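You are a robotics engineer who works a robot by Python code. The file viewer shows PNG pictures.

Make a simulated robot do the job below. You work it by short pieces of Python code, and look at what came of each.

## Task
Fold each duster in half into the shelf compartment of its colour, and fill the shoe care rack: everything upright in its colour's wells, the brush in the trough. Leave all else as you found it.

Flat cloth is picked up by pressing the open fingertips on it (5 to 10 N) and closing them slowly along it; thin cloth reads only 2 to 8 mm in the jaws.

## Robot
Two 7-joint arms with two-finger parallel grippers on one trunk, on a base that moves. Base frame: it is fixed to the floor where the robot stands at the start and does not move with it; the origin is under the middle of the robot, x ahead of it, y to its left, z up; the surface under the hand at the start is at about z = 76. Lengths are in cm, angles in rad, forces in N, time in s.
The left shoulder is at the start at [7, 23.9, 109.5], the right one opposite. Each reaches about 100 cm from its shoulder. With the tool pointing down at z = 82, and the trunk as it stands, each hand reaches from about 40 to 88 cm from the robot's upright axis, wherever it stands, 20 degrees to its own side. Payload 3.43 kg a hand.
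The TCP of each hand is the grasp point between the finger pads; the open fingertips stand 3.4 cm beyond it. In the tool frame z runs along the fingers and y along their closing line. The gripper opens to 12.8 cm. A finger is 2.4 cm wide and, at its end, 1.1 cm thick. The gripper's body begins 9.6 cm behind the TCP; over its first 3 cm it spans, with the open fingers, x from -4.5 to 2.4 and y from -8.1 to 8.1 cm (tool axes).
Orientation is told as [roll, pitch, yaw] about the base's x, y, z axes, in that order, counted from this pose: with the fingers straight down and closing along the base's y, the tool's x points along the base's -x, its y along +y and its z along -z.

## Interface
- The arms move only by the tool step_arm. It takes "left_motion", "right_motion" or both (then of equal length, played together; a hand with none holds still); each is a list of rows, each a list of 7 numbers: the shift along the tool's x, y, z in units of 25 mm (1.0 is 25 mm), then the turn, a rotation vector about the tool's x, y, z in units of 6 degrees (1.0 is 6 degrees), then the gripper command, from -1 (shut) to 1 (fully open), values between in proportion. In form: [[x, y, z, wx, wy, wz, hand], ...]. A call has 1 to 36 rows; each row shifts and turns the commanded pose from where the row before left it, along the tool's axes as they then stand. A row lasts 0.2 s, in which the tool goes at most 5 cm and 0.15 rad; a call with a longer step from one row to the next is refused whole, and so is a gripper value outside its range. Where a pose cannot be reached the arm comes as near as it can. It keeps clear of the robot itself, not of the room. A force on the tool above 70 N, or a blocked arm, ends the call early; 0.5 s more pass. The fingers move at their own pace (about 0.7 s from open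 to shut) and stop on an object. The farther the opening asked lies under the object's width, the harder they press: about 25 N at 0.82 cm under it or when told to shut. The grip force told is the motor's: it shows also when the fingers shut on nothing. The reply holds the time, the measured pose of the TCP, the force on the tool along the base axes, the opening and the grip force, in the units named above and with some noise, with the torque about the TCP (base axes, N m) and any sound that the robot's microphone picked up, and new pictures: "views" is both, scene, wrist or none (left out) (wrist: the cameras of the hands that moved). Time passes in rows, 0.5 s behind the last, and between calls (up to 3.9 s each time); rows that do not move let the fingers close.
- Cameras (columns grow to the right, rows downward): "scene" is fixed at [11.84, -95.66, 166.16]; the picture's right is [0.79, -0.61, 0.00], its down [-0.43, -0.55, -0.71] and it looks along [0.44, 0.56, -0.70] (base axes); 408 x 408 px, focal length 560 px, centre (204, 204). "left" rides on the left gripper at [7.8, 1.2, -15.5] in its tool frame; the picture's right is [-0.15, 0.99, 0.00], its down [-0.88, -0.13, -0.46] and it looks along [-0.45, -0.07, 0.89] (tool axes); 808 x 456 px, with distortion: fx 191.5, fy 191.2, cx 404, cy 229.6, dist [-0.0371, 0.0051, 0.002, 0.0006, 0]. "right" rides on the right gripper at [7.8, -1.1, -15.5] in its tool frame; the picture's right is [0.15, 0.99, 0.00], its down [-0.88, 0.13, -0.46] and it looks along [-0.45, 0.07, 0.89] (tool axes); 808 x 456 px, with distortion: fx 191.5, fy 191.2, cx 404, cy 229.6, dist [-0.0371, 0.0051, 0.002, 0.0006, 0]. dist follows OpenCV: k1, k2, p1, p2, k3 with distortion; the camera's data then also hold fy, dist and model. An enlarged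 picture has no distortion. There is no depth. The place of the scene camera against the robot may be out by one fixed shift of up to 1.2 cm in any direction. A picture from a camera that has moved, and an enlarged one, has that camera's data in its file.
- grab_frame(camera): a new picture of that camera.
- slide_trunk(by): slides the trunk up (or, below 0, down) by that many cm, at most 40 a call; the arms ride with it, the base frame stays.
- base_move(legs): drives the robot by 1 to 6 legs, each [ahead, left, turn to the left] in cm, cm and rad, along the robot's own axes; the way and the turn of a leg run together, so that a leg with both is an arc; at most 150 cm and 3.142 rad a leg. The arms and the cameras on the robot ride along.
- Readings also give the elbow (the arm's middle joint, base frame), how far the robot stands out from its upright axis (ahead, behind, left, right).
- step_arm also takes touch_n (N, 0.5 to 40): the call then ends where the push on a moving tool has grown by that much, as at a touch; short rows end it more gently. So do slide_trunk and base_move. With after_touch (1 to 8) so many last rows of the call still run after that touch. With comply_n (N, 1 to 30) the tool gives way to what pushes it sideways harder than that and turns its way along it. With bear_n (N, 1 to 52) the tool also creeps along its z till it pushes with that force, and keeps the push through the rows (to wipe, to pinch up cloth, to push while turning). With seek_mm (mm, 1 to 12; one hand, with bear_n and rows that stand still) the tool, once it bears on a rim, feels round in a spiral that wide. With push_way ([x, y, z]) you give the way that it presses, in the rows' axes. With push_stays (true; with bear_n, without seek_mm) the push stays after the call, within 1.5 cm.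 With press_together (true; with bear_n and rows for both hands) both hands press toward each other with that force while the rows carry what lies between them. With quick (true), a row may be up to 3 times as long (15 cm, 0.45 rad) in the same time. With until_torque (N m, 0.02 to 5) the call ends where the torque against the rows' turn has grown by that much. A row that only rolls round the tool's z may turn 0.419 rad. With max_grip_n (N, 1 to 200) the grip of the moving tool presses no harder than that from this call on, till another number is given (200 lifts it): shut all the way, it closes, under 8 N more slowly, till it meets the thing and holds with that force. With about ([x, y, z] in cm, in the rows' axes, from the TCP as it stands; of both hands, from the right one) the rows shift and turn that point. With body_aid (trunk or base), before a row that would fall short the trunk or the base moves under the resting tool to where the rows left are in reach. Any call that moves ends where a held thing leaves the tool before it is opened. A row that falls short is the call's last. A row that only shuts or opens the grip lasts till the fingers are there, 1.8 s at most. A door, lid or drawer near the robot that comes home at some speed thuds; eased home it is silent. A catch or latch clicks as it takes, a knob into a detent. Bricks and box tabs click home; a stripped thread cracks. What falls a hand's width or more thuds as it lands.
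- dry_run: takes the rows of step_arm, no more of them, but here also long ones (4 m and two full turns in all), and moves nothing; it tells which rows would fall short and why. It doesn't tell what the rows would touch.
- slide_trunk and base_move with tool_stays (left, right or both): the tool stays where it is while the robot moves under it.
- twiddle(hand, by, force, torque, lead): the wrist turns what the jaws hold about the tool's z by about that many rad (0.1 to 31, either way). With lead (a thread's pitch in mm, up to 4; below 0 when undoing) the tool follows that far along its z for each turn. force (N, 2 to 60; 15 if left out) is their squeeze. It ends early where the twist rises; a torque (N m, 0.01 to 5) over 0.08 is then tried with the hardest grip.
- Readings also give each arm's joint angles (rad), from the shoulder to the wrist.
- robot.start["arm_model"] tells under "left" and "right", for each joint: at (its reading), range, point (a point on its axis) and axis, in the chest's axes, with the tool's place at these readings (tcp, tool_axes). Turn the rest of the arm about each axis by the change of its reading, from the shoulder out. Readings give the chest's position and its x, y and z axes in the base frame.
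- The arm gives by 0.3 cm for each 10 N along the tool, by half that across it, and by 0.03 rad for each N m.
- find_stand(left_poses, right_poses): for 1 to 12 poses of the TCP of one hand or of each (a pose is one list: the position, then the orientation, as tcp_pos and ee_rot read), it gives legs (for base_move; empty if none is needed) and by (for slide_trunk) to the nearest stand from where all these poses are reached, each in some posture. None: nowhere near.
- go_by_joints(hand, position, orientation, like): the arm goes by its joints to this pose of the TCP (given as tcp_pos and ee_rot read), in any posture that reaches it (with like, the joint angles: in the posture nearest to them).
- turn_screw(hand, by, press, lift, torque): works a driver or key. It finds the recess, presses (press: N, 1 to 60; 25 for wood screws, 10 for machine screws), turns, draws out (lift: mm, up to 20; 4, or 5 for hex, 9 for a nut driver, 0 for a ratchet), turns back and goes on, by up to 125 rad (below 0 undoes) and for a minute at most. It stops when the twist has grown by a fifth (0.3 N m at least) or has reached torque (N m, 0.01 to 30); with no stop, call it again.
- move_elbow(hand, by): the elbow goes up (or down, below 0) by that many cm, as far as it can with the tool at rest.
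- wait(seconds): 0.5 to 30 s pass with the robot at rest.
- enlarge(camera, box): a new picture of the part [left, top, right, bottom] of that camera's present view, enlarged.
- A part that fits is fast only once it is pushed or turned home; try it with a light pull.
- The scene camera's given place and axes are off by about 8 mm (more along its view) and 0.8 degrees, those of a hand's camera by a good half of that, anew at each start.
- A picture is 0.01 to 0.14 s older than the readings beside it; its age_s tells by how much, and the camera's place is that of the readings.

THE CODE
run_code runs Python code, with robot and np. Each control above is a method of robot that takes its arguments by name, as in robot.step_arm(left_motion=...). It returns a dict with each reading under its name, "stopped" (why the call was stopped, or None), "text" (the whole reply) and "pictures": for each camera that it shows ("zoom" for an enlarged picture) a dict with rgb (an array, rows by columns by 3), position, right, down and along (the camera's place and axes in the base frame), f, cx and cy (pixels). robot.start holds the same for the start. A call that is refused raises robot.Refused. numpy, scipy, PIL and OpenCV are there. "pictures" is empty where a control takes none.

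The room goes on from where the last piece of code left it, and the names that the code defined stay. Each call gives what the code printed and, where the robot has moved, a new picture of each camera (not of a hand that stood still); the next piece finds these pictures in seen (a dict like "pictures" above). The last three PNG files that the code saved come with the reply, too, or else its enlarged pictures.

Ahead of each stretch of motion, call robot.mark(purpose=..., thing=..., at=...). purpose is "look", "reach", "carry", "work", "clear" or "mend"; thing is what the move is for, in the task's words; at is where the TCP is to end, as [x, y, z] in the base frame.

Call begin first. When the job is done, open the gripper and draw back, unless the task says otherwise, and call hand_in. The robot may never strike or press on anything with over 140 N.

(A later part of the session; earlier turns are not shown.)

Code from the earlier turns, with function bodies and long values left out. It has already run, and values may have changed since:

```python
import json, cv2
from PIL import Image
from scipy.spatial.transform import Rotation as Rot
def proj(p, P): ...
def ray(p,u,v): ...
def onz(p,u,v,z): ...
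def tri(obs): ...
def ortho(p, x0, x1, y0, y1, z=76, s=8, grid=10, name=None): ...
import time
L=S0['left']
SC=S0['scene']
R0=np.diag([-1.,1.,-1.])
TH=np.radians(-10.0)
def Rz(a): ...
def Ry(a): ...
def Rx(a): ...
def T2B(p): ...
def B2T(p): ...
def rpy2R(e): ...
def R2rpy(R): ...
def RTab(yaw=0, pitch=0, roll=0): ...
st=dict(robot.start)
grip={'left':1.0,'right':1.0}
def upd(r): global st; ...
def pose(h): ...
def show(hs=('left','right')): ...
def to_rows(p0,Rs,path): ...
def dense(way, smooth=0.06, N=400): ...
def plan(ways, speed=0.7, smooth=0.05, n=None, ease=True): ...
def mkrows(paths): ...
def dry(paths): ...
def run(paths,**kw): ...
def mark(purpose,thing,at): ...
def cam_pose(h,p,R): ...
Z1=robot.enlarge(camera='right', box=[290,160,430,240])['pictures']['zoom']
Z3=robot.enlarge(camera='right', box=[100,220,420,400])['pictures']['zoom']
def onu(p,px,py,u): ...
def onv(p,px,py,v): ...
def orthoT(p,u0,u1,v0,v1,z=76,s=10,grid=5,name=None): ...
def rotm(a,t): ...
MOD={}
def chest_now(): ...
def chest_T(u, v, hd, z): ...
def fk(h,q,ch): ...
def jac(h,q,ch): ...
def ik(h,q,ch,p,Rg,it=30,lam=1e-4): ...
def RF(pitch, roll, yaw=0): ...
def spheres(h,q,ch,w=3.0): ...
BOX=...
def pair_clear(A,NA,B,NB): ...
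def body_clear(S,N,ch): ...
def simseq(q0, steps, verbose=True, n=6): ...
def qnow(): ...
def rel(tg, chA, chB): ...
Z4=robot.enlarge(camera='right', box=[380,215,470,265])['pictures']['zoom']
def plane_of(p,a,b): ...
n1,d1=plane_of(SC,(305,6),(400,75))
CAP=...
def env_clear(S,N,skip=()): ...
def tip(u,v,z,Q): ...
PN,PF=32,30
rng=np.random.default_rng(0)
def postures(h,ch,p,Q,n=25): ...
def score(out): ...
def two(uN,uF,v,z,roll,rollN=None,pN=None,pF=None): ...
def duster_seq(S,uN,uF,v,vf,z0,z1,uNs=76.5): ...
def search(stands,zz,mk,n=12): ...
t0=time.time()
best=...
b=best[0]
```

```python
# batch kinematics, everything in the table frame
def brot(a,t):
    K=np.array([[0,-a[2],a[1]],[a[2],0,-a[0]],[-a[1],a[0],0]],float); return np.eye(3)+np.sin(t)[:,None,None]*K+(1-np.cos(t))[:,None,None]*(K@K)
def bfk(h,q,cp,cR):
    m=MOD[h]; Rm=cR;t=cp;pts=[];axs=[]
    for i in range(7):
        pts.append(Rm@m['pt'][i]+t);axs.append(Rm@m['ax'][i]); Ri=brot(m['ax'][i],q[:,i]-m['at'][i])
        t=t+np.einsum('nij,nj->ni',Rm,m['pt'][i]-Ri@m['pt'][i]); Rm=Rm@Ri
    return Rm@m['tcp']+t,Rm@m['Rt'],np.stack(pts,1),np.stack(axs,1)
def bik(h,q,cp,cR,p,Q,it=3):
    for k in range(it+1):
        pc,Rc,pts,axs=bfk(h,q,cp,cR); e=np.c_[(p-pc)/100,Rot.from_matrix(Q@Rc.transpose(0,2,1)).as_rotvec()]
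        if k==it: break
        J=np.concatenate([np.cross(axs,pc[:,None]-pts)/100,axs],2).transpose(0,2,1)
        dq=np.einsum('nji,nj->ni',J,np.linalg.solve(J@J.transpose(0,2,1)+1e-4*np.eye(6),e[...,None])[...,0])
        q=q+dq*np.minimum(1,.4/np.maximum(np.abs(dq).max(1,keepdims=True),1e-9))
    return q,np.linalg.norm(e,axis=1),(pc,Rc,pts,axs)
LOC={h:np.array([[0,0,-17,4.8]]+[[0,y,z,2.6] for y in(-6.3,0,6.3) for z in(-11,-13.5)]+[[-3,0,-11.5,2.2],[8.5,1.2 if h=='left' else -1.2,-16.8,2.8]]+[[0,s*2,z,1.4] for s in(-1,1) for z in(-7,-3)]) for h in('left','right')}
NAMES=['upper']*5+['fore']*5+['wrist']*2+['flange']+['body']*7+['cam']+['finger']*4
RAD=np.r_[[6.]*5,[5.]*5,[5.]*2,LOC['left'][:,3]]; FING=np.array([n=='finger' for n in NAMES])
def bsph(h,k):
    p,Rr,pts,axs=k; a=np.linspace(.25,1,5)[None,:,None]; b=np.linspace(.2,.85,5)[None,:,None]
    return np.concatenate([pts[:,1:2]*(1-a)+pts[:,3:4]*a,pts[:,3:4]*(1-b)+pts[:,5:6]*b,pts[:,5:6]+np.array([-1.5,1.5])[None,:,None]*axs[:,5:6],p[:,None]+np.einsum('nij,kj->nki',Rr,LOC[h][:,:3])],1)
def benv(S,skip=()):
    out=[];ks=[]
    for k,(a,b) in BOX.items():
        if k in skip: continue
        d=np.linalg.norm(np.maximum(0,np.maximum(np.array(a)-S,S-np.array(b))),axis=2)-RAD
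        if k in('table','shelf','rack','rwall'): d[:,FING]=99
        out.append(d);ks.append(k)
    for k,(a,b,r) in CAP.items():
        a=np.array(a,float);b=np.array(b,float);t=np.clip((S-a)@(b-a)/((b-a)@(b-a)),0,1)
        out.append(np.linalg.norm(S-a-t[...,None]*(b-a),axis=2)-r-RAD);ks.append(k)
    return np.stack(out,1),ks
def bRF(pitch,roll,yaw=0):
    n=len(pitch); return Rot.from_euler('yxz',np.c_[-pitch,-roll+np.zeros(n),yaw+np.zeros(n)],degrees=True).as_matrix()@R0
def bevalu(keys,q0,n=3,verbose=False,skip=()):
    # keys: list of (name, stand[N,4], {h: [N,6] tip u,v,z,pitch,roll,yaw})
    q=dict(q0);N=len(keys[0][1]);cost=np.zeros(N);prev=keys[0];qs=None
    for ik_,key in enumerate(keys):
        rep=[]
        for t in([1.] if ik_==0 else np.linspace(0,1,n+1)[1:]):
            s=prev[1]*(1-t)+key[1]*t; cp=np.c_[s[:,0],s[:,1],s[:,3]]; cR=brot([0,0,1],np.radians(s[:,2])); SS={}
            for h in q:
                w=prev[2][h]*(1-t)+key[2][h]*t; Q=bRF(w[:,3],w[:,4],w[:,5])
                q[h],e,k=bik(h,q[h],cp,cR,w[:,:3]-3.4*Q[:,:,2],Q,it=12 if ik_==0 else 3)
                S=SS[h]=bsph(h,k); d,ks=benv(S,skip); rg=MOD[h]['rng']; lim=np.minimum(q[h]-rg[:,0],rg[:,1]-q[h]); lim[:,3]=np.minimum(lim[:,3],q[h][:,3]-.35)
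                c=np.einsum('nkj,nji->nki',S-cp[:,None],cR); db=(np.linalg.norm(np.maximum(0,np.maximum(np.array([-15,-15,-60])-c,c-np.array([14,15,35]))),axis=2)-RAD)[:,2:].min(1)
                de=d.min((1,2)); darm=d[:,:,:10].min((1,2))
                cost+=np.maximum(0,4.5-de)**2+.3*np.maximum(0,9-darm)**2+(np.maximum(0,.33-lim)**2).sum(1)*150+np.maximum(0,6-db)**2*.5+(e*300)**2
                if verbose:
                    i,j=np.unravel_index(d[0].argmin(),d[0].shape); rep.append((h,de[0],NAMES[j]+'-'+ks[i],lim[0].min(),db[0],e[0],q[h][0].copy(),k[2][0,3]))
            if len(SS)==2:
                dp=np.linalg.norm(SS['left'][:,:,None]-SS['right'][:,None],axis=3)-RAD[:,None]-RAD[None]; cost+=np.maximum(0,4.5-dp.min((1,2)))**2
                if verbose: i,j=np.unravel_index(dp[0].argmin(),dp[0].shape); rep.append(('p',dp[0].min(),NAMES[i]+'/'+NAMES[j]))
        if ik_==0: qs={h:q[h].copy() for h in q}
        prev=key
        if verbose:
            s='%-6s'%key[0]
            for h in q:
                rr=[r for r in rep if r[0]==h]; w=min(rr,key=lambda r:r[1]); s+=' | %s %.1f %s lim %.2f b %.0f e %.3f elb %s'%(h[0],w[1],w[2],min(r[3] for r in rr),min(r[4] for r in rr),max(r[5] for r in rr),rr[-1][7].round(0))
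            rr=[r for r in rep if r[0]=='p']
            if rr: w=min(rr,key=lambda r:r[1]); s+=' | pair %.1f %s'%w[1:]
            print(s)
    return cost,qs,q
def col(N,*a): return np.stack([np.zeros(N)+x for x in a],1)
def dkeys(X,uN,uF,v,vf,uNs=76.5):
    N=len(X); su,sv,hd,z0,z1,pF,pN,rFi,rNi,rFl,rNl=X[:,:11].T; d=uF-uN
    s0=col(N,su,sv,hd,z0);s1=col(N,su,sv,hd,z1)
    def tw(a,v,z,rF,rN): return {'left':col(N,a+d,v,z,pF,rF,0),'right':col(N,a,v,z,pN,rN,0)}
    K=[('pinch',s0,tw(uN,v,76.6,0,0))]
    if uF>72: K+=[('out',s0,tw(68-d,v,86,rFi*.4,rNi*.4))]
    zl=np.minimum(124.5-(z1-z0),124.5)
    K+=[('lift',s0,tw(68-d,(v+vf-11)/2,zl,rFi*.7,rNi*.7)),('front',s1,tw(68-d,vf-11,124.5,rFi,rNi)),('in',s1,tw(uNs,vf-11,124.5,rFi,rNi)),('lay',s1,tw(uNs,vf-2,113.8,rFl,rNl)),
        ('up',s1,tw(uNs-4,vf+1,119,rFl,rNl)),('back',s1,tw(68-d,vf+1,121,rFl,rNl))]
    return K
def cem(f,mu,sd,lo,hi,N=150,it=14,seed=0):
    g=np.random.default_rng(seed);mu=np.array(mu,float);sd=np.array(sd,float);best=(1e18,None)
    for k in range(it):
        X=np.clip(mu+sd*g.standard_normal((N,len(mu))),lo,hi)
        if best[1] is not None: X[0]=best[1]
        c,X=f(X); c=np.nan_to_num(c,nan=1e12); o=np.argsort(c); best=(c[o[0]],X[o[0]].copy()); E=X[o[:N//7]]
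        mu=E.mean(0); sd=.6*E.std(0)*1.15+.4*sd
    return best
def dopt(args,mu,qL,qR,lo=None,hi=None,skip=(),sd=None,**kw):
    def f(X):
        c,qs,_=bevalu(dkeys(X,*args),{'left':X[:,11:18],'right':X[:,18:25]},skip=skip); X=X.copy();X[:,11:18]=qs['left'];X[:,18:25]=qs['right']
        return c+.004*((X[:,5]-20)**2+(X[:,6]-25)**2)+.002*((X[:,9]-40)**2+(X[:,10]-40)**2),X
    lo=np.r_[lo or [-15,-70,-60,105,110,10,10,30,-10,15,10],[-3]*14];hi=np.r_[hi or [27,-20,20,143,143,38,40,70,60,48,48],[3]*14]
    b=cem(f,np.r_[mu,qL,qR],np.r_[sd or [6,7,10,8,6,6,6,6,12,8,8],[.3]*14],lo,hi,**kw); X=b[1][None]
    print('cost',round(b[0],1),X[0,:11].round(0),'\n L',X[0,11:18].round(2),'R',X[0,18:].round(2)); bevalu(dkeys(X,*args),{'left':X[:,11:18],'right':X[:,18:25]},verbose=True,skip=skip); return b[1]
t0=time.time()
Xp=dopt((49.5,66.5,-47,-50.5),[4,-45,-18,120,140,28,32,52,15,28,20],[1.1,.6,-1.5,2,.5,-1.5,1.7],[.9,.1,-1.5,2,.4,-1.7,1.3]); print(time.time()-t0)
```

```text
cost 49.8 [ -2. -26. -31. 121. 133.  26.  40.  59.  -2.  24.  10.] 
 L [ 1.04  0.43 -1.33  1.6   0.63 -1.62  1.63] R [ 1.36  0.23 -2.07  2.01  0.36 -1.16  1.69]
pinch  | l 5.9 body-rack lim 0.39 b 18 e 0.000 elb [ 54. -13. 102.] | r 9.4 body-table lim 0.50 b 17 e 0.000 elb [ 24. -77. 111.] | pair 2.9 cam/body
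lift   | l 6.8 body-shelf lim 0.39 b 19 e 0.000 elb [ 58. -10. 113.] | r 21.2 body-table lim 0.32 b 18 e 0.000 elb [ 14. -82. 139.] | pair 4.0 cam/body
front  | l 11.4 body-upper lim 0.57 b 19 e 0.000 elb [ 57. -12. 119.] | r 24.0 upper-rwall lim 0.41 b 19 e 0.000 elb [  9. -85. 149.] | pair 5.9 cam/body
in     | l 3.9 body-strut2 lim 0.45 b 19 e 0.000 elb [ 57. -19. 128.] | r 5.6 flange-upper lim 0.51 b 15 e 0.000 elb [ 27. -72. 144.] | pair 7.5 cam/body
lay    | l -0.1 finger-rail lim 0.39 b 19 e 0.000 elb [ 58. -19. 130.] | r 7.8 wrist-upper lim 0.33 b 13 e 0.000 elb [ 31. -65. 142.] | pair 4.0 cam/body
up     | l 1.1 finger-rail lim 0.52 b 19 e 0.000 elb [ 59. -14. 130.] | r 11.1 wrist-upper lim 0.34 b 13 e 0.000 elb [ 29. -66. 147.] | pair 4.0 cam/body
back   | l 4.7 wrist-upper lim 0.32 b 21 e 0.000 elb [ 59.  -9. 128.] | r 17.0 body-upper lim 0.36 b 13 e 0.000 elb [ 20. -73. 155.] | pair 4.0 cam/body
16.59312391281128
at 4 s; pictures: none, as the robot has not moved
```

```python
CAP['rail']=([96,-46.5,118.3],[96,16,118.3],1.5)
t0=time.time()
Xg=dopt((50,69,-77.9,-67.1),[4,-45,-31,121,135,24,34,58,10,35,20],Xp[11:18],Xp[18:25],hi=[27,-20,20,143,143,30,36,70,60,48,48],it=20)
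Xo=dopt((78.6,97.6,-77.9,-100.3),[20,-62,-45,115,135,26,34,58,40,42,35],Xp[11:18],Xp[18:25],hi=[27,-20,20,143,143,32,38,70,60,48,48],it=20)
print(time.time()-t0)
```

```text
cost 3.7 [  2. -35. -32. 118. 123.  24.  35.  67.  28.  46.  29.] 
 L [ 1.16 -0.09 -1.22  0.86  0.6  -1.53  1.44] R [ 1.48  0.68 -2.04  1.99  0.63 -0.8   1.22]
pinch  | l 10.2 wrist-shelf lim 0.31 b 12 e 0.000 elb [ 51. -45. 103.] | r 9.9 body-table lim 0.52 b 22 e 0.000 elb [ 12. -98. 114.] | pair 4.3 cam/body
lift   | l 6.2 body-shelf lim 0.35 b 15 e 0.000 elb [ 60. -36. 113.] | r 11.4 upper-rwall lim 0.32 b 18 e 0.000 elb [  7. -92. 143.] | pair 4.8 cam/body
front  | l 11.0 fore-shelf lim 0.47 b 17 e 0.000 elb [ 59. -32. 110.] | r 18.0 upper-rwall lim 0.40 b 17 e 0.000 elb [  9. -90. 150.] | pair 6.2 cam/body
in     | l 5.9 wrist-strut2 lim 0.32 b 17 e 0.000 elb [ 60. -35. 122.] | r 5.1 flange-upper lim 0.44 b 12 e 0.000 elb [ 29. -78. 143.] | pair 6.6 cam/body
lay    | l 3.1 body-shelf lim 0.41 b 18 e 0.000 elb [ 62. -29. 118.] | r 6.4 wrist-upper lim 0.33 b 12 e 0.000 elb [ 32. -75. 140.] | pair 5.7 cam/body
up     | l 4.9 body-shelf lim 0.63 b 19 e 0.000 elb [ 63. -25. 118.] | r 8.8 body-shelf lim 0.34 b 11 e 0.000 elb [ 30. -75. 144.] | pair 5.7 cam/body
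back   | l 4.0 wrist-upper lim 0.36 b 20 e 0.000 elb [ 63. -24. 115.] | r 17.3 body-upper lim 0.32 b 11 e 0.000 elb [ 17. -82. 153.] | pair 5.7 cam/body
cost 86.0 [  6. -46. -48. 112. 137.  32.  38.  70.  45.  45.  21.] 
 L [ 1.19  0.57 -1.1   0.99  0.64 -1.4   1.21] R [ 1.49 -0.29 -1.91  0.94  1.32 -0.67  0.61]
pinch  | l 5.1 wrist-shelf lim 0.60 b 21 e 0.000 elb [ 68. -48.  99.] | r 8.5 cam-table lim 0.11 b 12 e 0.000 elb [ 31. -87. 108.] | pair 3.0 cam/body
out    | l 2.2 wrist-shelf lim 0.21 b 22 e 0.000 elb [ 68. -39.  94.] | r 11.7 cam-table lim 0.27 b 13 e 0.000 elb [ 21. -98. 124.] | pair 3.2 cam/body
lift   | l 7.2 upper-rack lim 0.24 b 19 e 0.000 elb [ 66. -51.  98.] | r 9.2 upper-rwall lim 0.28 b 15 e 0.000 elb [   8. -100.  135.] | pair 3.9 cam/body
front  | l 3.8 upper-shelf lim 0.53 b 15 e 0.000 elb [ 59. -59. 119.] | r 5.2 body-rwall lim 0.28 b 16 e 0.000 elb [   4. -104.  156.] | pair 4.5 cam/body
in     | l 7.5 upper-shelf lim 0.13 b 17 e 0.001 elb [ 62. -62. 131.] | r 5.2 body-rwall lim 0.24 b 12 e 0.000 elb [ 27. -91. 146.] | pair 4.5 cam/body
lay    | l 2.7 body-shelf lim 0.29 b 18 e 0.000 elb [ 65. -56. 128.] | r 6.5 body-rwall lim 0.26 b 13 e 0.000 elb [ 27. -93. 142.] | pair 4.5 cam/body
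up     | l 4.4 body-shelf lim 0.56 b 19 e 0.000 elb [ 68. -51. 129.] | r 9.9 body-rwall lim 0.31 b 13 e 0.000 elb [ 24. -95. 149.] | pair 4.5 cam/body
back   | l 4.5 wrist-upper lim 0.52 b 20 e 0.000 elb [ 67. -53. 127.] | r 7.2 upper-rwall lim 0.31 b 14 e 0.000 elb [   5. -102.  158.] | pair 4.5 cam/body
50.01124095916748
at 4 s; pictures: none, as the robot has not moved
```

```python
def gp_keys(X):
    Xg_=np.c_[X[:,:4],X[:,3],X[:,4:6],X[:,6:10]]; Xp_=np.c_[X[:,:4],X[:,3],X[:,4:6],X[:,10:14]]
    Kg=dkeys(Xg_,50,69,-77.9,-67.1); Kp=dkeys(Xp_,50,67.3,-47,-50.7)
    N=len(X); s=Kg[0][1]
    mid=('above',s,{'left':col(N,63,-49,88,X[:,4],0,0),'right':col(N,45,-49,88,X[:,5],0,0)})
    return Kg+[mid]+Kp
def f(X):
    c,qs,_=bevalu(gp_keys(X),{'left':X[:,14:21],'right':X[:,21:28]}); X=X.copy();X[:,14:21]=qs['left'];X[:,21:28]=qs['right']
    return c+.008*((X[:,4]-20)**2+(X[:,5]-25)**2)+.002*((X[:,[8,9,12,13]]-38)**2).sum(1),X
t0=time.time()
b=cem(f,np.r_[[1,-32,-31,125,25,35,62,20,42,25,58,5,26,15],Xg[11:25]],np.r_[[4,5,7,6,3,3,5,10,6,8,5,10,6,8],[.25]*14],np.r_[[-15,-70,-60,105,10,10,30,-10,15,5,30,-10,15,5],[-3]*14],np.r_[[27,-20,20,143,32,37,70,60,48,48,70,60,48,48],[3]*14],it=24)
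XG=b[1]; print(b[0],XG[:14].round(0),XG[14:].round(2)); bevalu(gp_keys(XG[None]),{'left':XG[None,14:21],'right':XG[None,21:28]},verbose=True); print(time.time()-t0)
```

```text
28.755129245804714 [  1. -38. -30. 127.  22.  37.  70.  24.  48.  35.  70.   3.  25.   5.] [ 1.13 -0.12 -1.39  0.67  0.73 -1.29  1.42  1.17  0.66 -1.87  1.87  0.42
 -0.82  1.21]
pinch  | l 9.3 wrist-shelf lim 0.28 b 11 e 0.000 elb [ 48. -47. 110.] | r 9.7 body-table lim 0.64 b 21 e 0.000 elb [ 11. -99. 113.] | pair 5.3 cam/body
lift   | l 4.9 body-shelf lim 0.55 b 15 e 0.001 elb [ 60. -31. 122.] | r 8.8 upper-rwall lim 0.27 b 20 e 0.000 elb [ 11. -98. 144.] | pair 5.9 cam/body
front  | l 9.5 wrist-upper lim 0.67 b 19 e 0.000 elb [ 59. -27. 114.] | r 12.3 upper-rwall lim 0.34 b 20 e 0.000 elb [ 13. -96. 145.] | pair 7.4 cam/body
in     | l 6.2 wrist-strut2 lim 0.29 b 18 e 0.000 elb [ 60. -34. 124.] | r 5.4 flange-upper lim 0.50 b 14 e 0.000 elb [ 30. -83. 141.] | pair 8.1 cam/body
lay    | l 2.9 body-shelf lim 0.37 b 18 e 0.000 elb [ 61. -28. 123.] | r 5.5 body-shelf lim 0.32 b 13 e 0.000 elb [ 34. -77. 137.] | pair 6.1 cam/body
up     | l 4.6 body-shelf lim 0.59 b 20 e 0.000 elb [ 62. -23. 124.] | r 7.7 body-shelf lim 0.33 b 13 e 0.000 elb [ 33. -77. 141.] | pair 6.1 cam/body
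back   | l 4.3 wrist-upper lim 0.55 b 22 e 0.000 elb [ 62. -18. 123.] | r 17.9 body-shelf lim 0.28 b 13 e 0.000 elb [ 25. -85. 148.] | pair 6.1 cam/body
above  | l 8.0 body-shelf lim 0.32 b 22 e 0.000 elb [ 60. -16. 114.] | r 21.9 body-table lim 0.20 b 10 e 0.000 elb [ 33. -81. 120.] | pair 4.3 cam/body
pinch  | l 5.6 body-rack lim 0.40 b 21 e 0.000 elb [ 58. -14. 110.] | r 9.7 body-table lim 0.35 b 11 e 0.000 elb [ 32. -78. 112.] | pair 3.6 cam/body
lift   | l 6.3 body-shelf lim 0.35 b 24 e 0.000 elb [ 59.  -5. 126.] | r 23.7 upper-rwall lim 0.29 b 14 e 0.000 elb [ 24. -86. 147.] | pair 4.9 cam/body
front  | l 10.2 body-upper lim 0.37 b 25 e 0.000 elb [ 59.  -7. 119.] | r 18.3 upper-rwall lim 0.39 b 15 e 0.000 elb [ 20. -91. 146.] | pair 7.5 cam/body
in     | l 4.4 body-strut2 lim 0.63 b 23 e 0.000 elb [ 62. -15. 123.] | r 4.5 flange-upper lim 0.38 b 13 e 0.000 elb [ 32. -78. 141.] | pair 9.5 cam/body
lay    | l 2.1 finger-rail lim 0.76 b 22 e 0.000 elb [ 62. -17. 129.] | r 6.2 wrist-upper lim 0.24 b 12 e 0.000 elb [ 35. -74. 136.] | pair 5.4 cam/body
up     | l 3.4 finger-rail lim 0.67 b 23 e 0.000 elb [ 61. -13. 131.] | r 9.5 wrist-upper lim 0.25 b 12 e 0.000 elb [ 34. -73. 140.] | pair 5.4 cam/body
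back   | l 4.3 wrist-upper lim 0.46 b 24 e 0.000 elb [ 60.  -7. 133.] | r 16.1 body-upper lim 0.35 b 12 e 0.000 elb [ 28. -81. 147.] | pair 5.4 cam/body
60.70484375953674
at 4 s; pictures: none, as the robot has not moved
```

```python
PF,PN=22,35
SG=(1,-38,-30); cG=chest_T(*SG,127); cN=(chest_now()[0]+[0,0,17.6],chest_now()[1])
pin=two(50,69,-77.9,76.6,0); rdy=two(44,63,-74,93,0)
qR={}
for h,q in(('left',XG[14:21]),('right',XG[21:28])):
    q,_=ik(h,q,cG,*pin[h])
    for t in np.linspace(0,1,6): q,e=ik(h,q,cG,pin[h][0]*(1-t)+rdy[h][0]*t,rdy[h][1])
    qR[h]=q; print(h,q.round(2))
rr=rel(rdy,cN,cG)
q0=qnow()
for t in np.linspace(0,1,9):
    q=q0['right']*(1-t)+qR['right']*t; p,Q,pts,_=fk('right',q,cN); S=spheres('right',q,cN)
    print(B2T(p).round(0),B2T(Q[:,2]).round(1),env_clear(*S),pair_clear(*S,*spheres('left',q0['left'],cN)),pair_clear(*S,*spheres('left',qR['left'],cN)))
print({h:(B2T(rr[h][0]).round(1)) for h in rr})
qq,_=simseq({'left':q0['left'],'right':qR['right']},[('ready',cN,rr),('drive',cG,None),('pinch',cG,pin)],verbose=2,n=10)
```

```text
left [ 1.25  0.09 -1.31  1.35  0.82 -1.76  1.65]
right [ 1.44  0.74 -1.82  2.31  0.68 -1.15  1.26]
[ 46. -42. 144.] [ 0.8 -0.1 -0.6] (27.3, 'finger-upper') (44.0, 'body/wrist') (47.1, 'upper/upper')
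[ 49. -34. 137.] [ 0.7  0.4 -0.6] (27.6, 'finger-upper') (39.5, 'finger/body') (40.6, 'finger/wrist')
[ 50. -26. 136.] [ 0.5  0.8 -0.4] (24.7, 'body-upper') (33.4, 'finger/body') (33.7, 'finger/wrist')
[ 53. -20. 137.] [ 0.4  0.9 -0.1] (21.7, 'body-upper') (27.8, 'finger/body') (28.7, 'finger/wrist')
[ 58. -16. 135.] [0.5 0.9 0.2] (21.8, 'cam-upper') (21.6, 'finger/body') (23.0, 'finger/wrist')
[ 62. -11. 130.] [0.6 0.8 0.1] (25.0, 'cam-shelf') (14.6, 'finger/body') (14.1, 'finger/wrist')
[ 64.  -5. 119.] [ 0.7  0.7 -0.1] (26.2, 'fore-shelf') (10.0, 'finger/body') (4.8, 'finger/wrist')
[ 61.  -0. 107.] [ 0.6  0.6 -0.5] (23.2, 'upper-shelf') (13.4, 'finger/finger') (0.2, 'finger/cam')
[55. -1. 96.] [ 0.4  0.4 -0.8] (19.9, 'upper-shelf') (18.2, 'body/finger') (4.8, 'body/cam')
{'left': array([69.9, 11.4, 95.9]), 'right': array([54.8, -1.3, 95.6])}
ready    env (19.9, 'r:upper-shelf') pair (4.8, 'cam/body') body 16 lim 0.03 err 0.000
      l [ 1.26  0.09 -1.34  1.35  0.84 -1.74  1.66] elb [ 43.  33. 115.]
      r [ 1.44  0.74 -1.82  2.31  0.68 -1.15  1.26] elb [ 48. -43. 122.]
drive    env (3.8, 'l:body-shelf') pair (4.8, 'cam/body') body 16 lim 0.20 err 0.000
      l [ 1.26  0.09 -1.34  1.35  0.84 -1.74  1.66] elb [ 55. -40. 115.]
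      r [ 1.44  0.74 -1.82  2.31  0.68 -1.15  1.26] elb [  10. -102.  122.]
pinch    env (8.0, 'r:upper-rwall') pair (4.8, 'cam/body') body 12 lim 0.24 err 0.000
      l [ 1.14 -0.12 -1.41  0.66  0.75 -1.28  1.42] elb [ 48. -47. 110.]
      r [ 1.2   0.64 -1.89  1.87  0.48 -0.84  1.19] elb [ 12. -99. 113.]
at 4 s; pictures: none, as the robot has not moved
```

```python
def leg_to(S,frm=None):
    x,y,hd=frm or st['robot x, y, heading']; t=T2B([S[0],S[1],0])[:2]-[x,y]; th=np.radians(S[2])+TH-hd
    d=Rz(-hd)[:2,:2]@t
    V=np.eye(2) if abs(th)<1e-6 else np.array([[np.sin(th),-(1-np.cos(th))],[1-np.cos(th),np.sin(th)]])/th
    a=np.linalg.solve(V,d); return [float(a[0]),float(a[1]),float(th)]
def sim_drive(q,leg,z,w=3):
    x,y,hd=st['robot x, y, heading']; out=[]
    for t in np.linspace(0.05,1,20):
        th=leg[2]*t; V=np.eye(2) if abs(th)<1e-6 else np.array([[np.sin(th),-(1-np.cos(th))],[1-np.cos(th),np.sin(th)]])/th
        p=np.array([x,y])+Rz(hd)[:2,:2]@V@(np.array(leg[:2])*t); c=(np.r_[p,z],Rz(hd+th))
        for h in q: out.append((*env_clear(*spheres(h,q[h],c,w)),h,round(t,2)))
    return sorted(out)[:3]
rdy=two(41,60,-75,90,0)
for h in qR:
    qR[h],e=ik(h,qR[h],cG,*rdy[h]); print(h,qR[h].round(2),e)
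rr=rel(rdy,cN,cG); leg=leg_to(SG); print(leg, sim_drive(qR,leg,127))
for t in np.linspace(0,1,9):
    q=q0['right']*(1-t)+qR['right']*t; S=spheres('right',q,cN,12.8)
    print(env_clear(*S),pair_clear(*S,*spheres('left',q0['left'],cN,12.8)))
qq,_=simseq({'left':q0['left'],'right':qR['right']},[('ready',cN,rr),('drive',cG,None),('pinch',cG,pin)],verbose=2,n=10)
```

```text
left [ 1.21  0.05 -1.34  1.36  0.79 -1.75  1.71] 1.1313208395999201e-05
right [ 1.37  0.81 -1.85  2.35  0.58 -1.13  1.27] 2.628646418929445e-05
[7.542252519282615, -38.150422947976786, -0.7021317007977318] [(4.3, 'body-shelf', 'left', np.float64(0.55)), (4.6, 'body-shelf', 'left', np.float64(0.6)), (4.7, 'flange-shelf', 'left', np.float64(0.65))]
(27.8, 'finger-upper') (41.8, 'finger/wrist')
(27.5, 'body-upper') (36.5, 'finger/wrist')
(24.7, 'body-upper') (33.3, 'finger/body')
(22.2, 'body-upper') (28.3, 'finger/body')
(22.7, 'cam-upper') (22.8, 'finger/body')
(23.8, 'cam-shelf') (15.9, 'finger/finger')
(25.1, 'cam-shelf') (12.3, 'finger/finger')
(24.6, 'cam-rack') (14.3, 'finger/finger')
(20.2, 'body-rack') (20.4, 'body/finger')
ready    env (20.2, 'r:body-rack') pair (4.9, 'cam/body') body 15 lim 0.03 err 0.000
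      l [ 1.22  0.06 -1.37  1.36  0.81 -1.73  1.72] elb [ 43.  31. 113.]
      r [ 1.37  0.81 -1.85  2.35  0.58 -1.13  1.27] elb [ 47. -45. 120.]
drive    env (7.1, 'r:upper-rwall') pair (4.9, 'cam/body') body 15 lim 0.16 err 0.000
      l [ 1.22  0.06 -1.37  1.36  0.81 -1.73  1.72] elb [ 54. -41. 113.]
      r [ 1.37  0.81 -1.85  2.35  0.58 -1.13  1.27] elb [   7. -102.  120.]
pinch    env (7.4, 'r:upper-rwall') pair (4.8, 'cam/body') body 12 lim 0.21 err 0.000
      l [ 1.14 -0.12 -1.42  0.66  0.75 -1.28  1.42] elb [ 48. -47. 110.]
      r [ 1.2   0.64 -1.89  1.87  0.48 -0.83  1.19] elb [ 12. -99. 113.]
at 4 s; pictures: none, as the robot has not moved
```

```python
mark('reach','green duster',rr['right'][0])
upd(robot.slide_trunk(by=17.6)); show()
rr=rel(rdy,chest_now(),chest_T(*SG,st['chest position'][2]))
upd(robot.go_by_joints(hand='right',position=rr['right'][0].tolist(),orientation=R2rpy(rr['right'][1]).tolist(),like=qR['right'].tolist())); show()
pl=plan({'left':[(*rr['left'],0.0)]},speed=.7); dry(pl);
```

```text
t 6.8 stopped: None base [0.15, 0.06, 0.004] chest z 127.06
  left T [ 64.54  11.08 115.51] rpy [ 0.2  0.1 10.1] F [0.2 0.3 0.4] w 12.81 gf 0.1 elb [ 44.  35. 126.] q [ 1.5   0.13 -1.09  1.34  1.38 -2.01  1.16]
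  right T [ 46.86 -41.85 143.58] rpy [ -0.1 -51.7 -10. ] F [0.4 1.  0.4] w 12.78 gf 0.1 elb [  4. -60. 147.] q [ 0.71  2.16  0.05  2.27 -1.4   1.29 -2.17]
t 12.2 stopped: None base [0.15, 0.06, 0.004] chest z 127.06
  left T [ 64.67  10.97 115.53] rpy [ 0.1  0.1 10.1] F [ 0.2 -0.2  0.4] w 12.81 gf 0.2 elb [ 44.  35. 126.] q [ 1.5   0.13 -1.09  1.35  1.38 -2.01  1.16]
  right T [53.06 -3.94 92.61] rpy [  0.2 -35.   39.9] F [ 0.5 -0.4 -0.2] w 12.78 gf 0.0 elb [ 46. -46. 119.] q [ 1.32  0.82 -1.79  2.37  0.57 -1.17  1.24]
every row is in reach
at 12 s; pictures: scene, right, left
```

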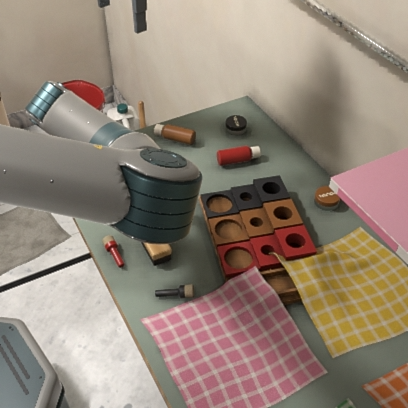

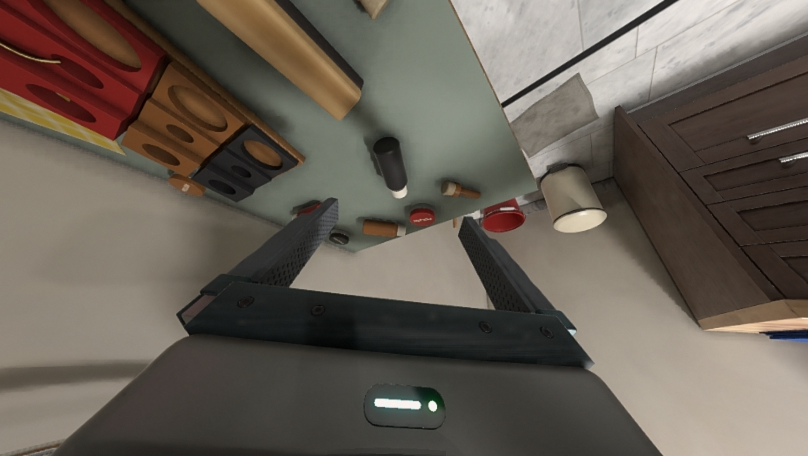

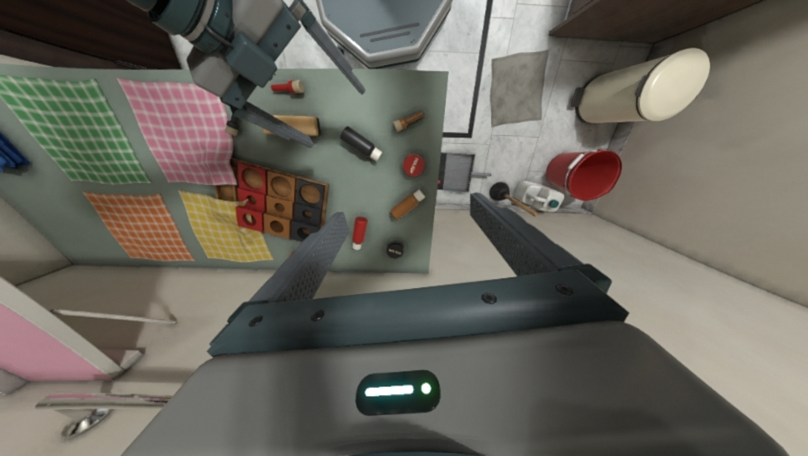

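```python
P2=dict(seen)
A1=robot.enlarge(camera='left', box=[200,70,460,270])['pictures']['zoom']
A2=robot.enlarge(camera='right', box=[0,0,330,200])['pictures']['zoom']
Z7=robot.enlarge(camera='left', box=[0,270,200,450])['pictures']['zoom']
print('rail end',B2T(tri([(P2['left'],38,404),(Z4,228,177)])[0]),tri([(P2['left'],38,404),(Z4,228,177)])[1])
print('shelf back-left',B2T(tri([(P2['left'],114,378),(Z1,650,358)])[0]),tri([(P2['left'],114,378),(Z1,650,358)])[1])
```

```text
rail end [ 96.10156077 -46.45796653 117.85290542] [0. 0.]
shelf back-left [103.04931228 -48.59612546 111.82519047] [0.16 0.16]
at 12 s; pictures: 028_zoom.png, 029_zoom.png, 030_zoom.png
```

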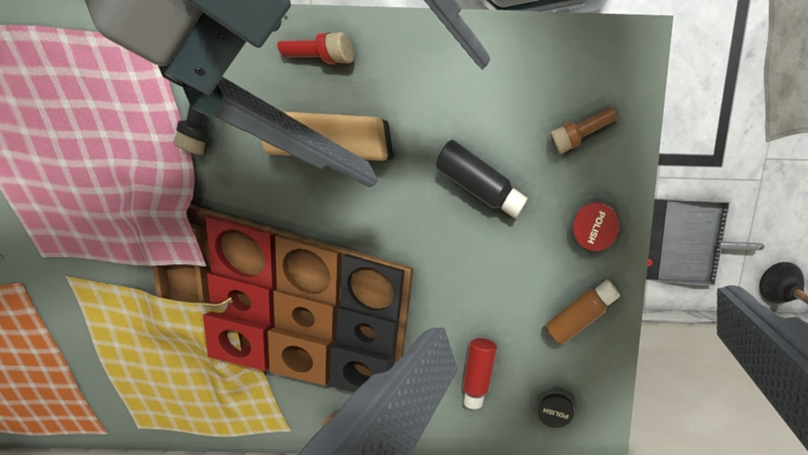

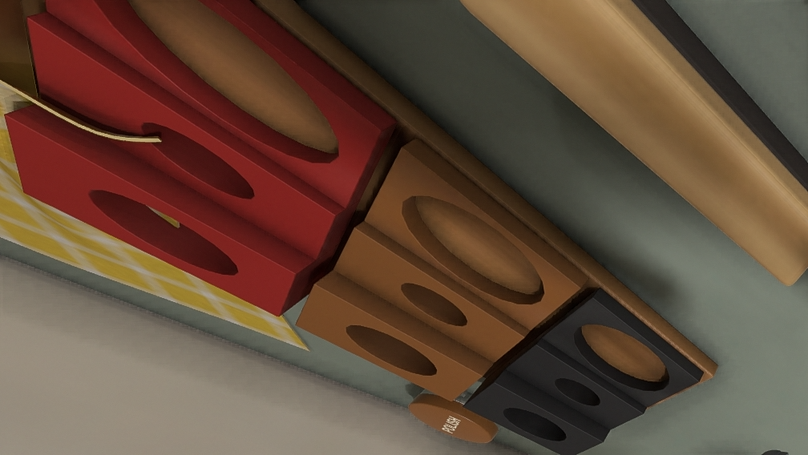

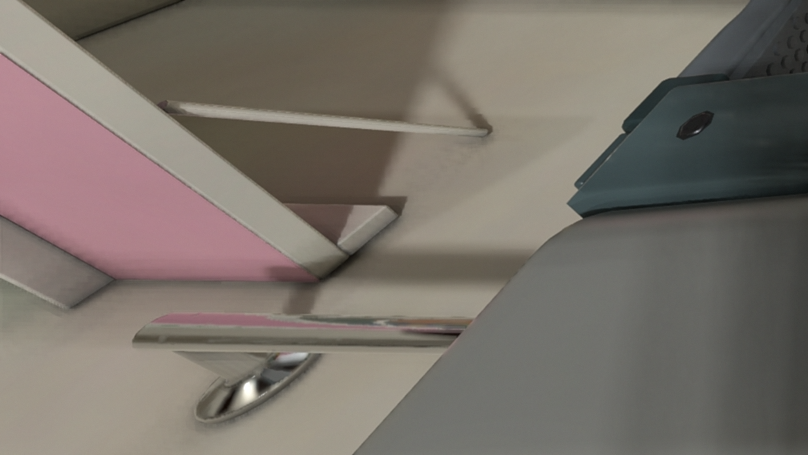

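```python
def check(paths,w=None,verbose=True):
    q=qnow();ch=chest_now();e_=(99,);p_=(99,);m_=9;err=0
    for i in range(len(next(iter(paths.values())))):
        SS={}
        for h in q:
            g=grip[h]
            if h in paths: q[h],e=ik(h,q[h],ch,*paths[h][i][:2]); err=max(err,e); g=paths[h][i][2]
            SS[h]=spheres(h,q[h],ch,(g+1)*6.4); c=env_clear(*SS[h])
            if h in paths:
                if c[0]<e_[0]: e_=(*c,h,i)
                rg=MOD[h]['rng']; m_=min(m_,np.minimum(q[h]-rg[:,0],rg[:,1]-q[h]).min())
        c=pair_clear(*SS['left'],*SS['right'])
        if c[0]<p_[0]: p_=(*c,i)
    print('rows',i+1,'env',e_,'pair',p_,'lim %.2f err %.4f'%(m_,err),{h[0]:B2T(fk(h,q[h],ch)[2][3]).round(0).tolist() for h in paths})
    return q
CAP['rail']=([96.1,-45.8,118],[96.1,16,118],1.0); BOX['shelf']=([72.3,-116,110],[104,-48.3,112.3])
q=check(pl); print(sim_drive(q,leg_to(SG),127,12))
mark('reach','green duster',rdy['left'][0])
run(pl); show()
r=upd(robot.base_move(legs=[leg_to(SG)])); show()
```

```text
rows 9 env (20.9, 'body-rack', 'left', 8) pair (5.1, 'cam/body', 8) lim 0.02 err 0.0000 {'l': [43.0, 31.0, 113.0]}
[(4.6, 'body-shelf', 'left', np.float64(0.55)), (4.7, 'body-shelf', 'left', np.float64(0.6)), (5.1, 'flange-shelf', 'left', np.float64(0.65))]
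t 15.1 stopped: None base [0.15, 0.06, 0.004] chest z 126.94
  left T [68.08  8.77 93.05] rpy [  0.2 -21.8  39.7] F [-0.5  0.6 -0.4] w 6.39 gf 0.0 elb [ 44.  32. 117.] q [ 1.34  0.08 -1.54  1.4   0.97 -1.64  1.83]
  right T [53.08 -3.91 92.62] rpy [  0.2 -35.   39.9] F [-0.6  0.5 -0.4] w 12.78 gf 0.1 elb [ 46. -46. 118.] q [ 1.32  0.82 -1.79  2.37  0.58 -1.17  1.24]
t 18.0 stopped: None base [-5.55, -37.51, -0.701] chest z 126.88
  left T [ 58.3  -75.35  93.07] rpy [  0.3 -21.8  -0.5] F [-0.1  0.1  0.6] w 6.39 gf 0.0 elb [ 55. -42. 117.] q [ 1.34  0.08 -1.54  1.4   0.97 -1.64  1.83]
  right T [ 38.81 -75.42  92.47] rpy [  0.3 -35.   -0.3] F [0.4 0.2 0. ] w 12.78 gf 0.1 elb [   7. -103.  119.] q [ 1.32  0.82 -1.79  2.37  0.58 -1.17  1.24]
at 18 s; pictures: scene, right, left
```

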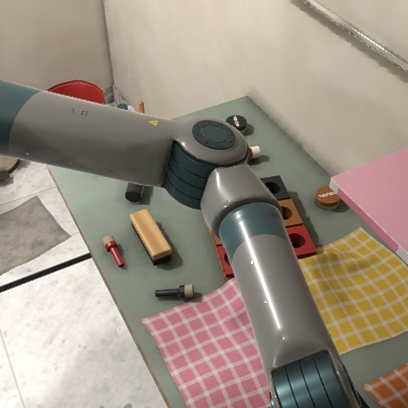

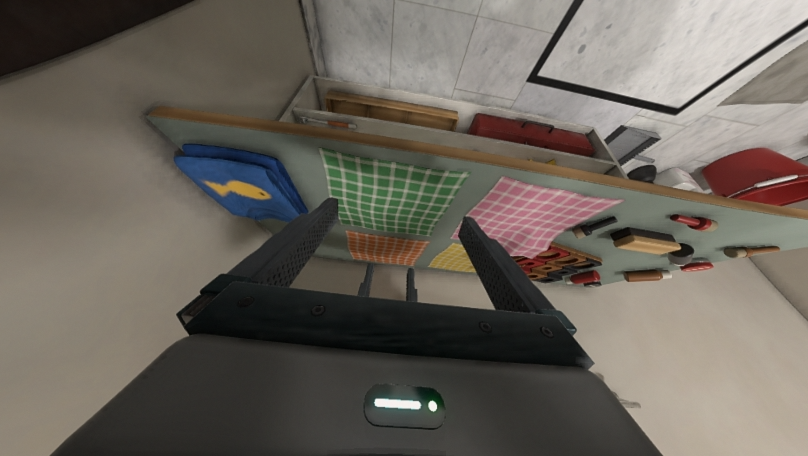

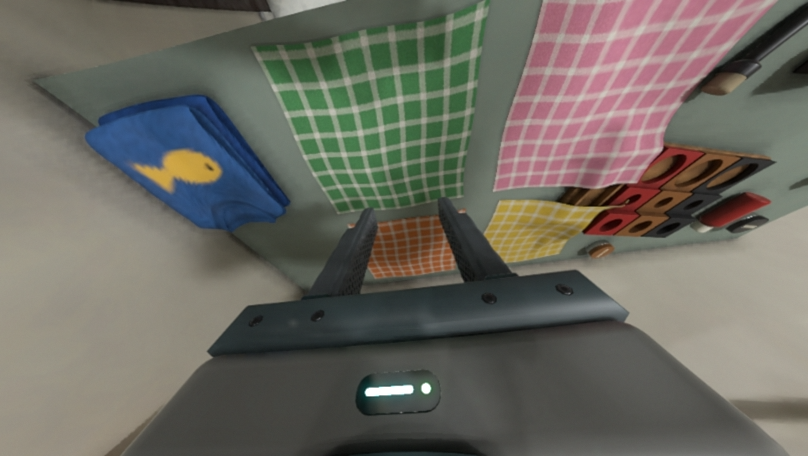

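```python
P3=dict(seen)
G1=robot.enlarge(camera='left', box=[220,0,620,230])['pictures']['zoom']
G2=robot.enlarge(camera='right', box=[300,130,640,290])['pictures']['zoom']
orthoT(P3['left'],42,78,-96,-30,z=76.2,s=16,name='a.png');orthoT(G2,42,78,-96,-30,z=76.2,s=16,name='b.png');
```

```text
at 18 s; pictures: a.png, b.png
```

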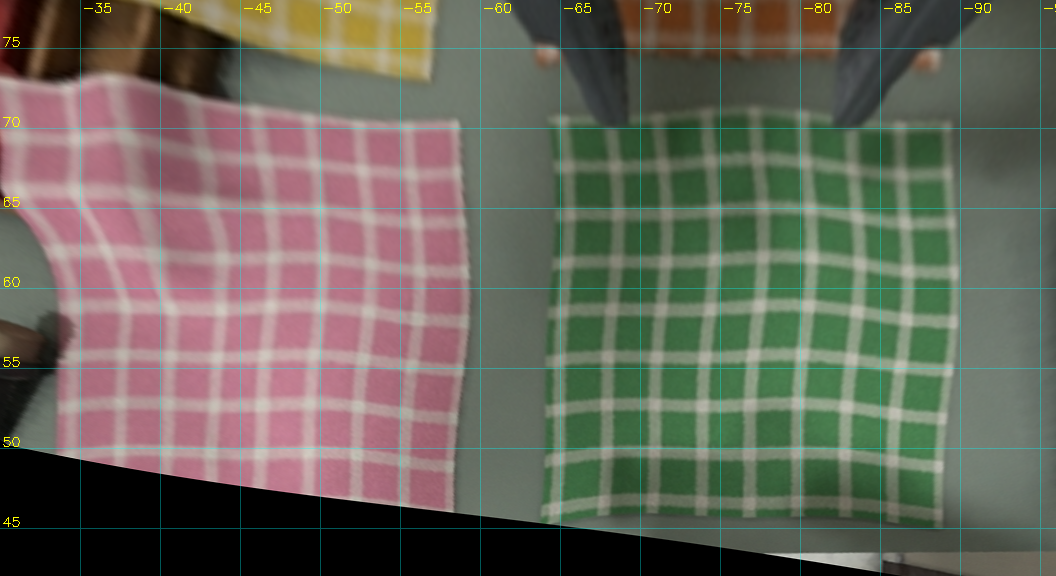

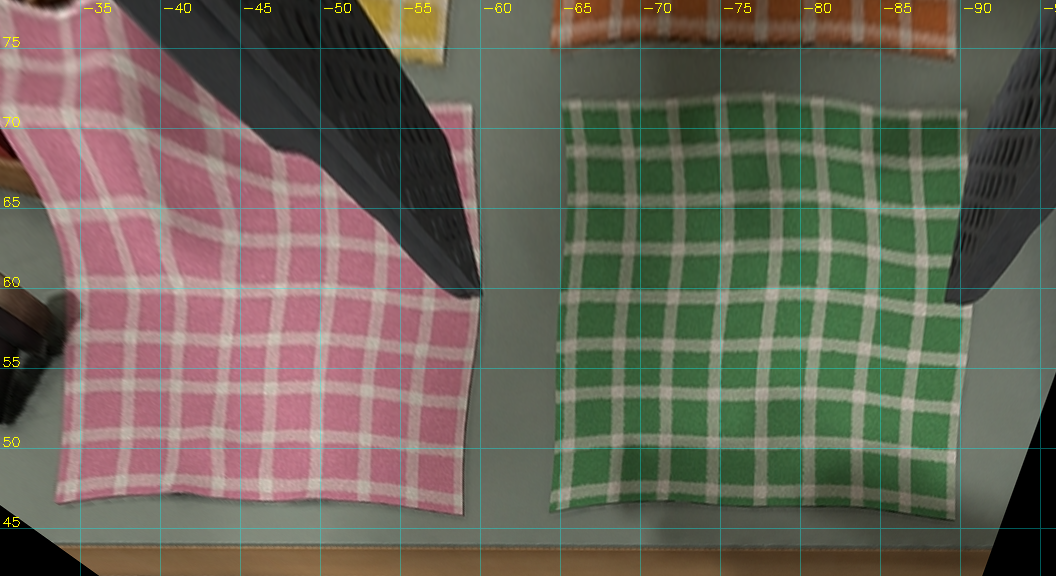

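```python
F1=robot.enlarge(camera='left', box=[345,185,475,258])['pictures']['zoom']
F2=robot.enlarge(camera='right', box=[310,180,500,270])['pictures']['zoom']
def toolpts(h,pic,pts):
    p,Q=pose(h); return proj(pic,np.array([p+Q@np.array(x) for x in pts]))
for h,F,nm in(('left',F1,'a.png'),('right',F2,'b.png')):
    w=st[h+'_grip_width']/2
    uv=toolpts(h,F,[(x,s*w,3.4) for s in(-1,1) for x in(1.2,-1.2)]); print(h,uv.round(1))
    im=cv2.resize(F['rgb'],None,fx=2,fy=2,interpolation=cv2.INTER_CUBIC); im=np.clip(im*1.6,0,255).astype(np.uint8)
    for a in uv: cv2.circle(im,(int(a[0]*2),int(a[1]*2)),3,(255,0,0),-1)
    Image.fromarray(im).save(nm)
```

```text
left [[162.4 138.5]
 [192.4 263.8]
 [539.   85.8]
 [549.8 216.5]]
right [[146.5  99.6]
 [146.2 190.1]
 [657.5 171.1]
 [631.3 254.4]]
at 18 s; pictures: a.png, b.png
```

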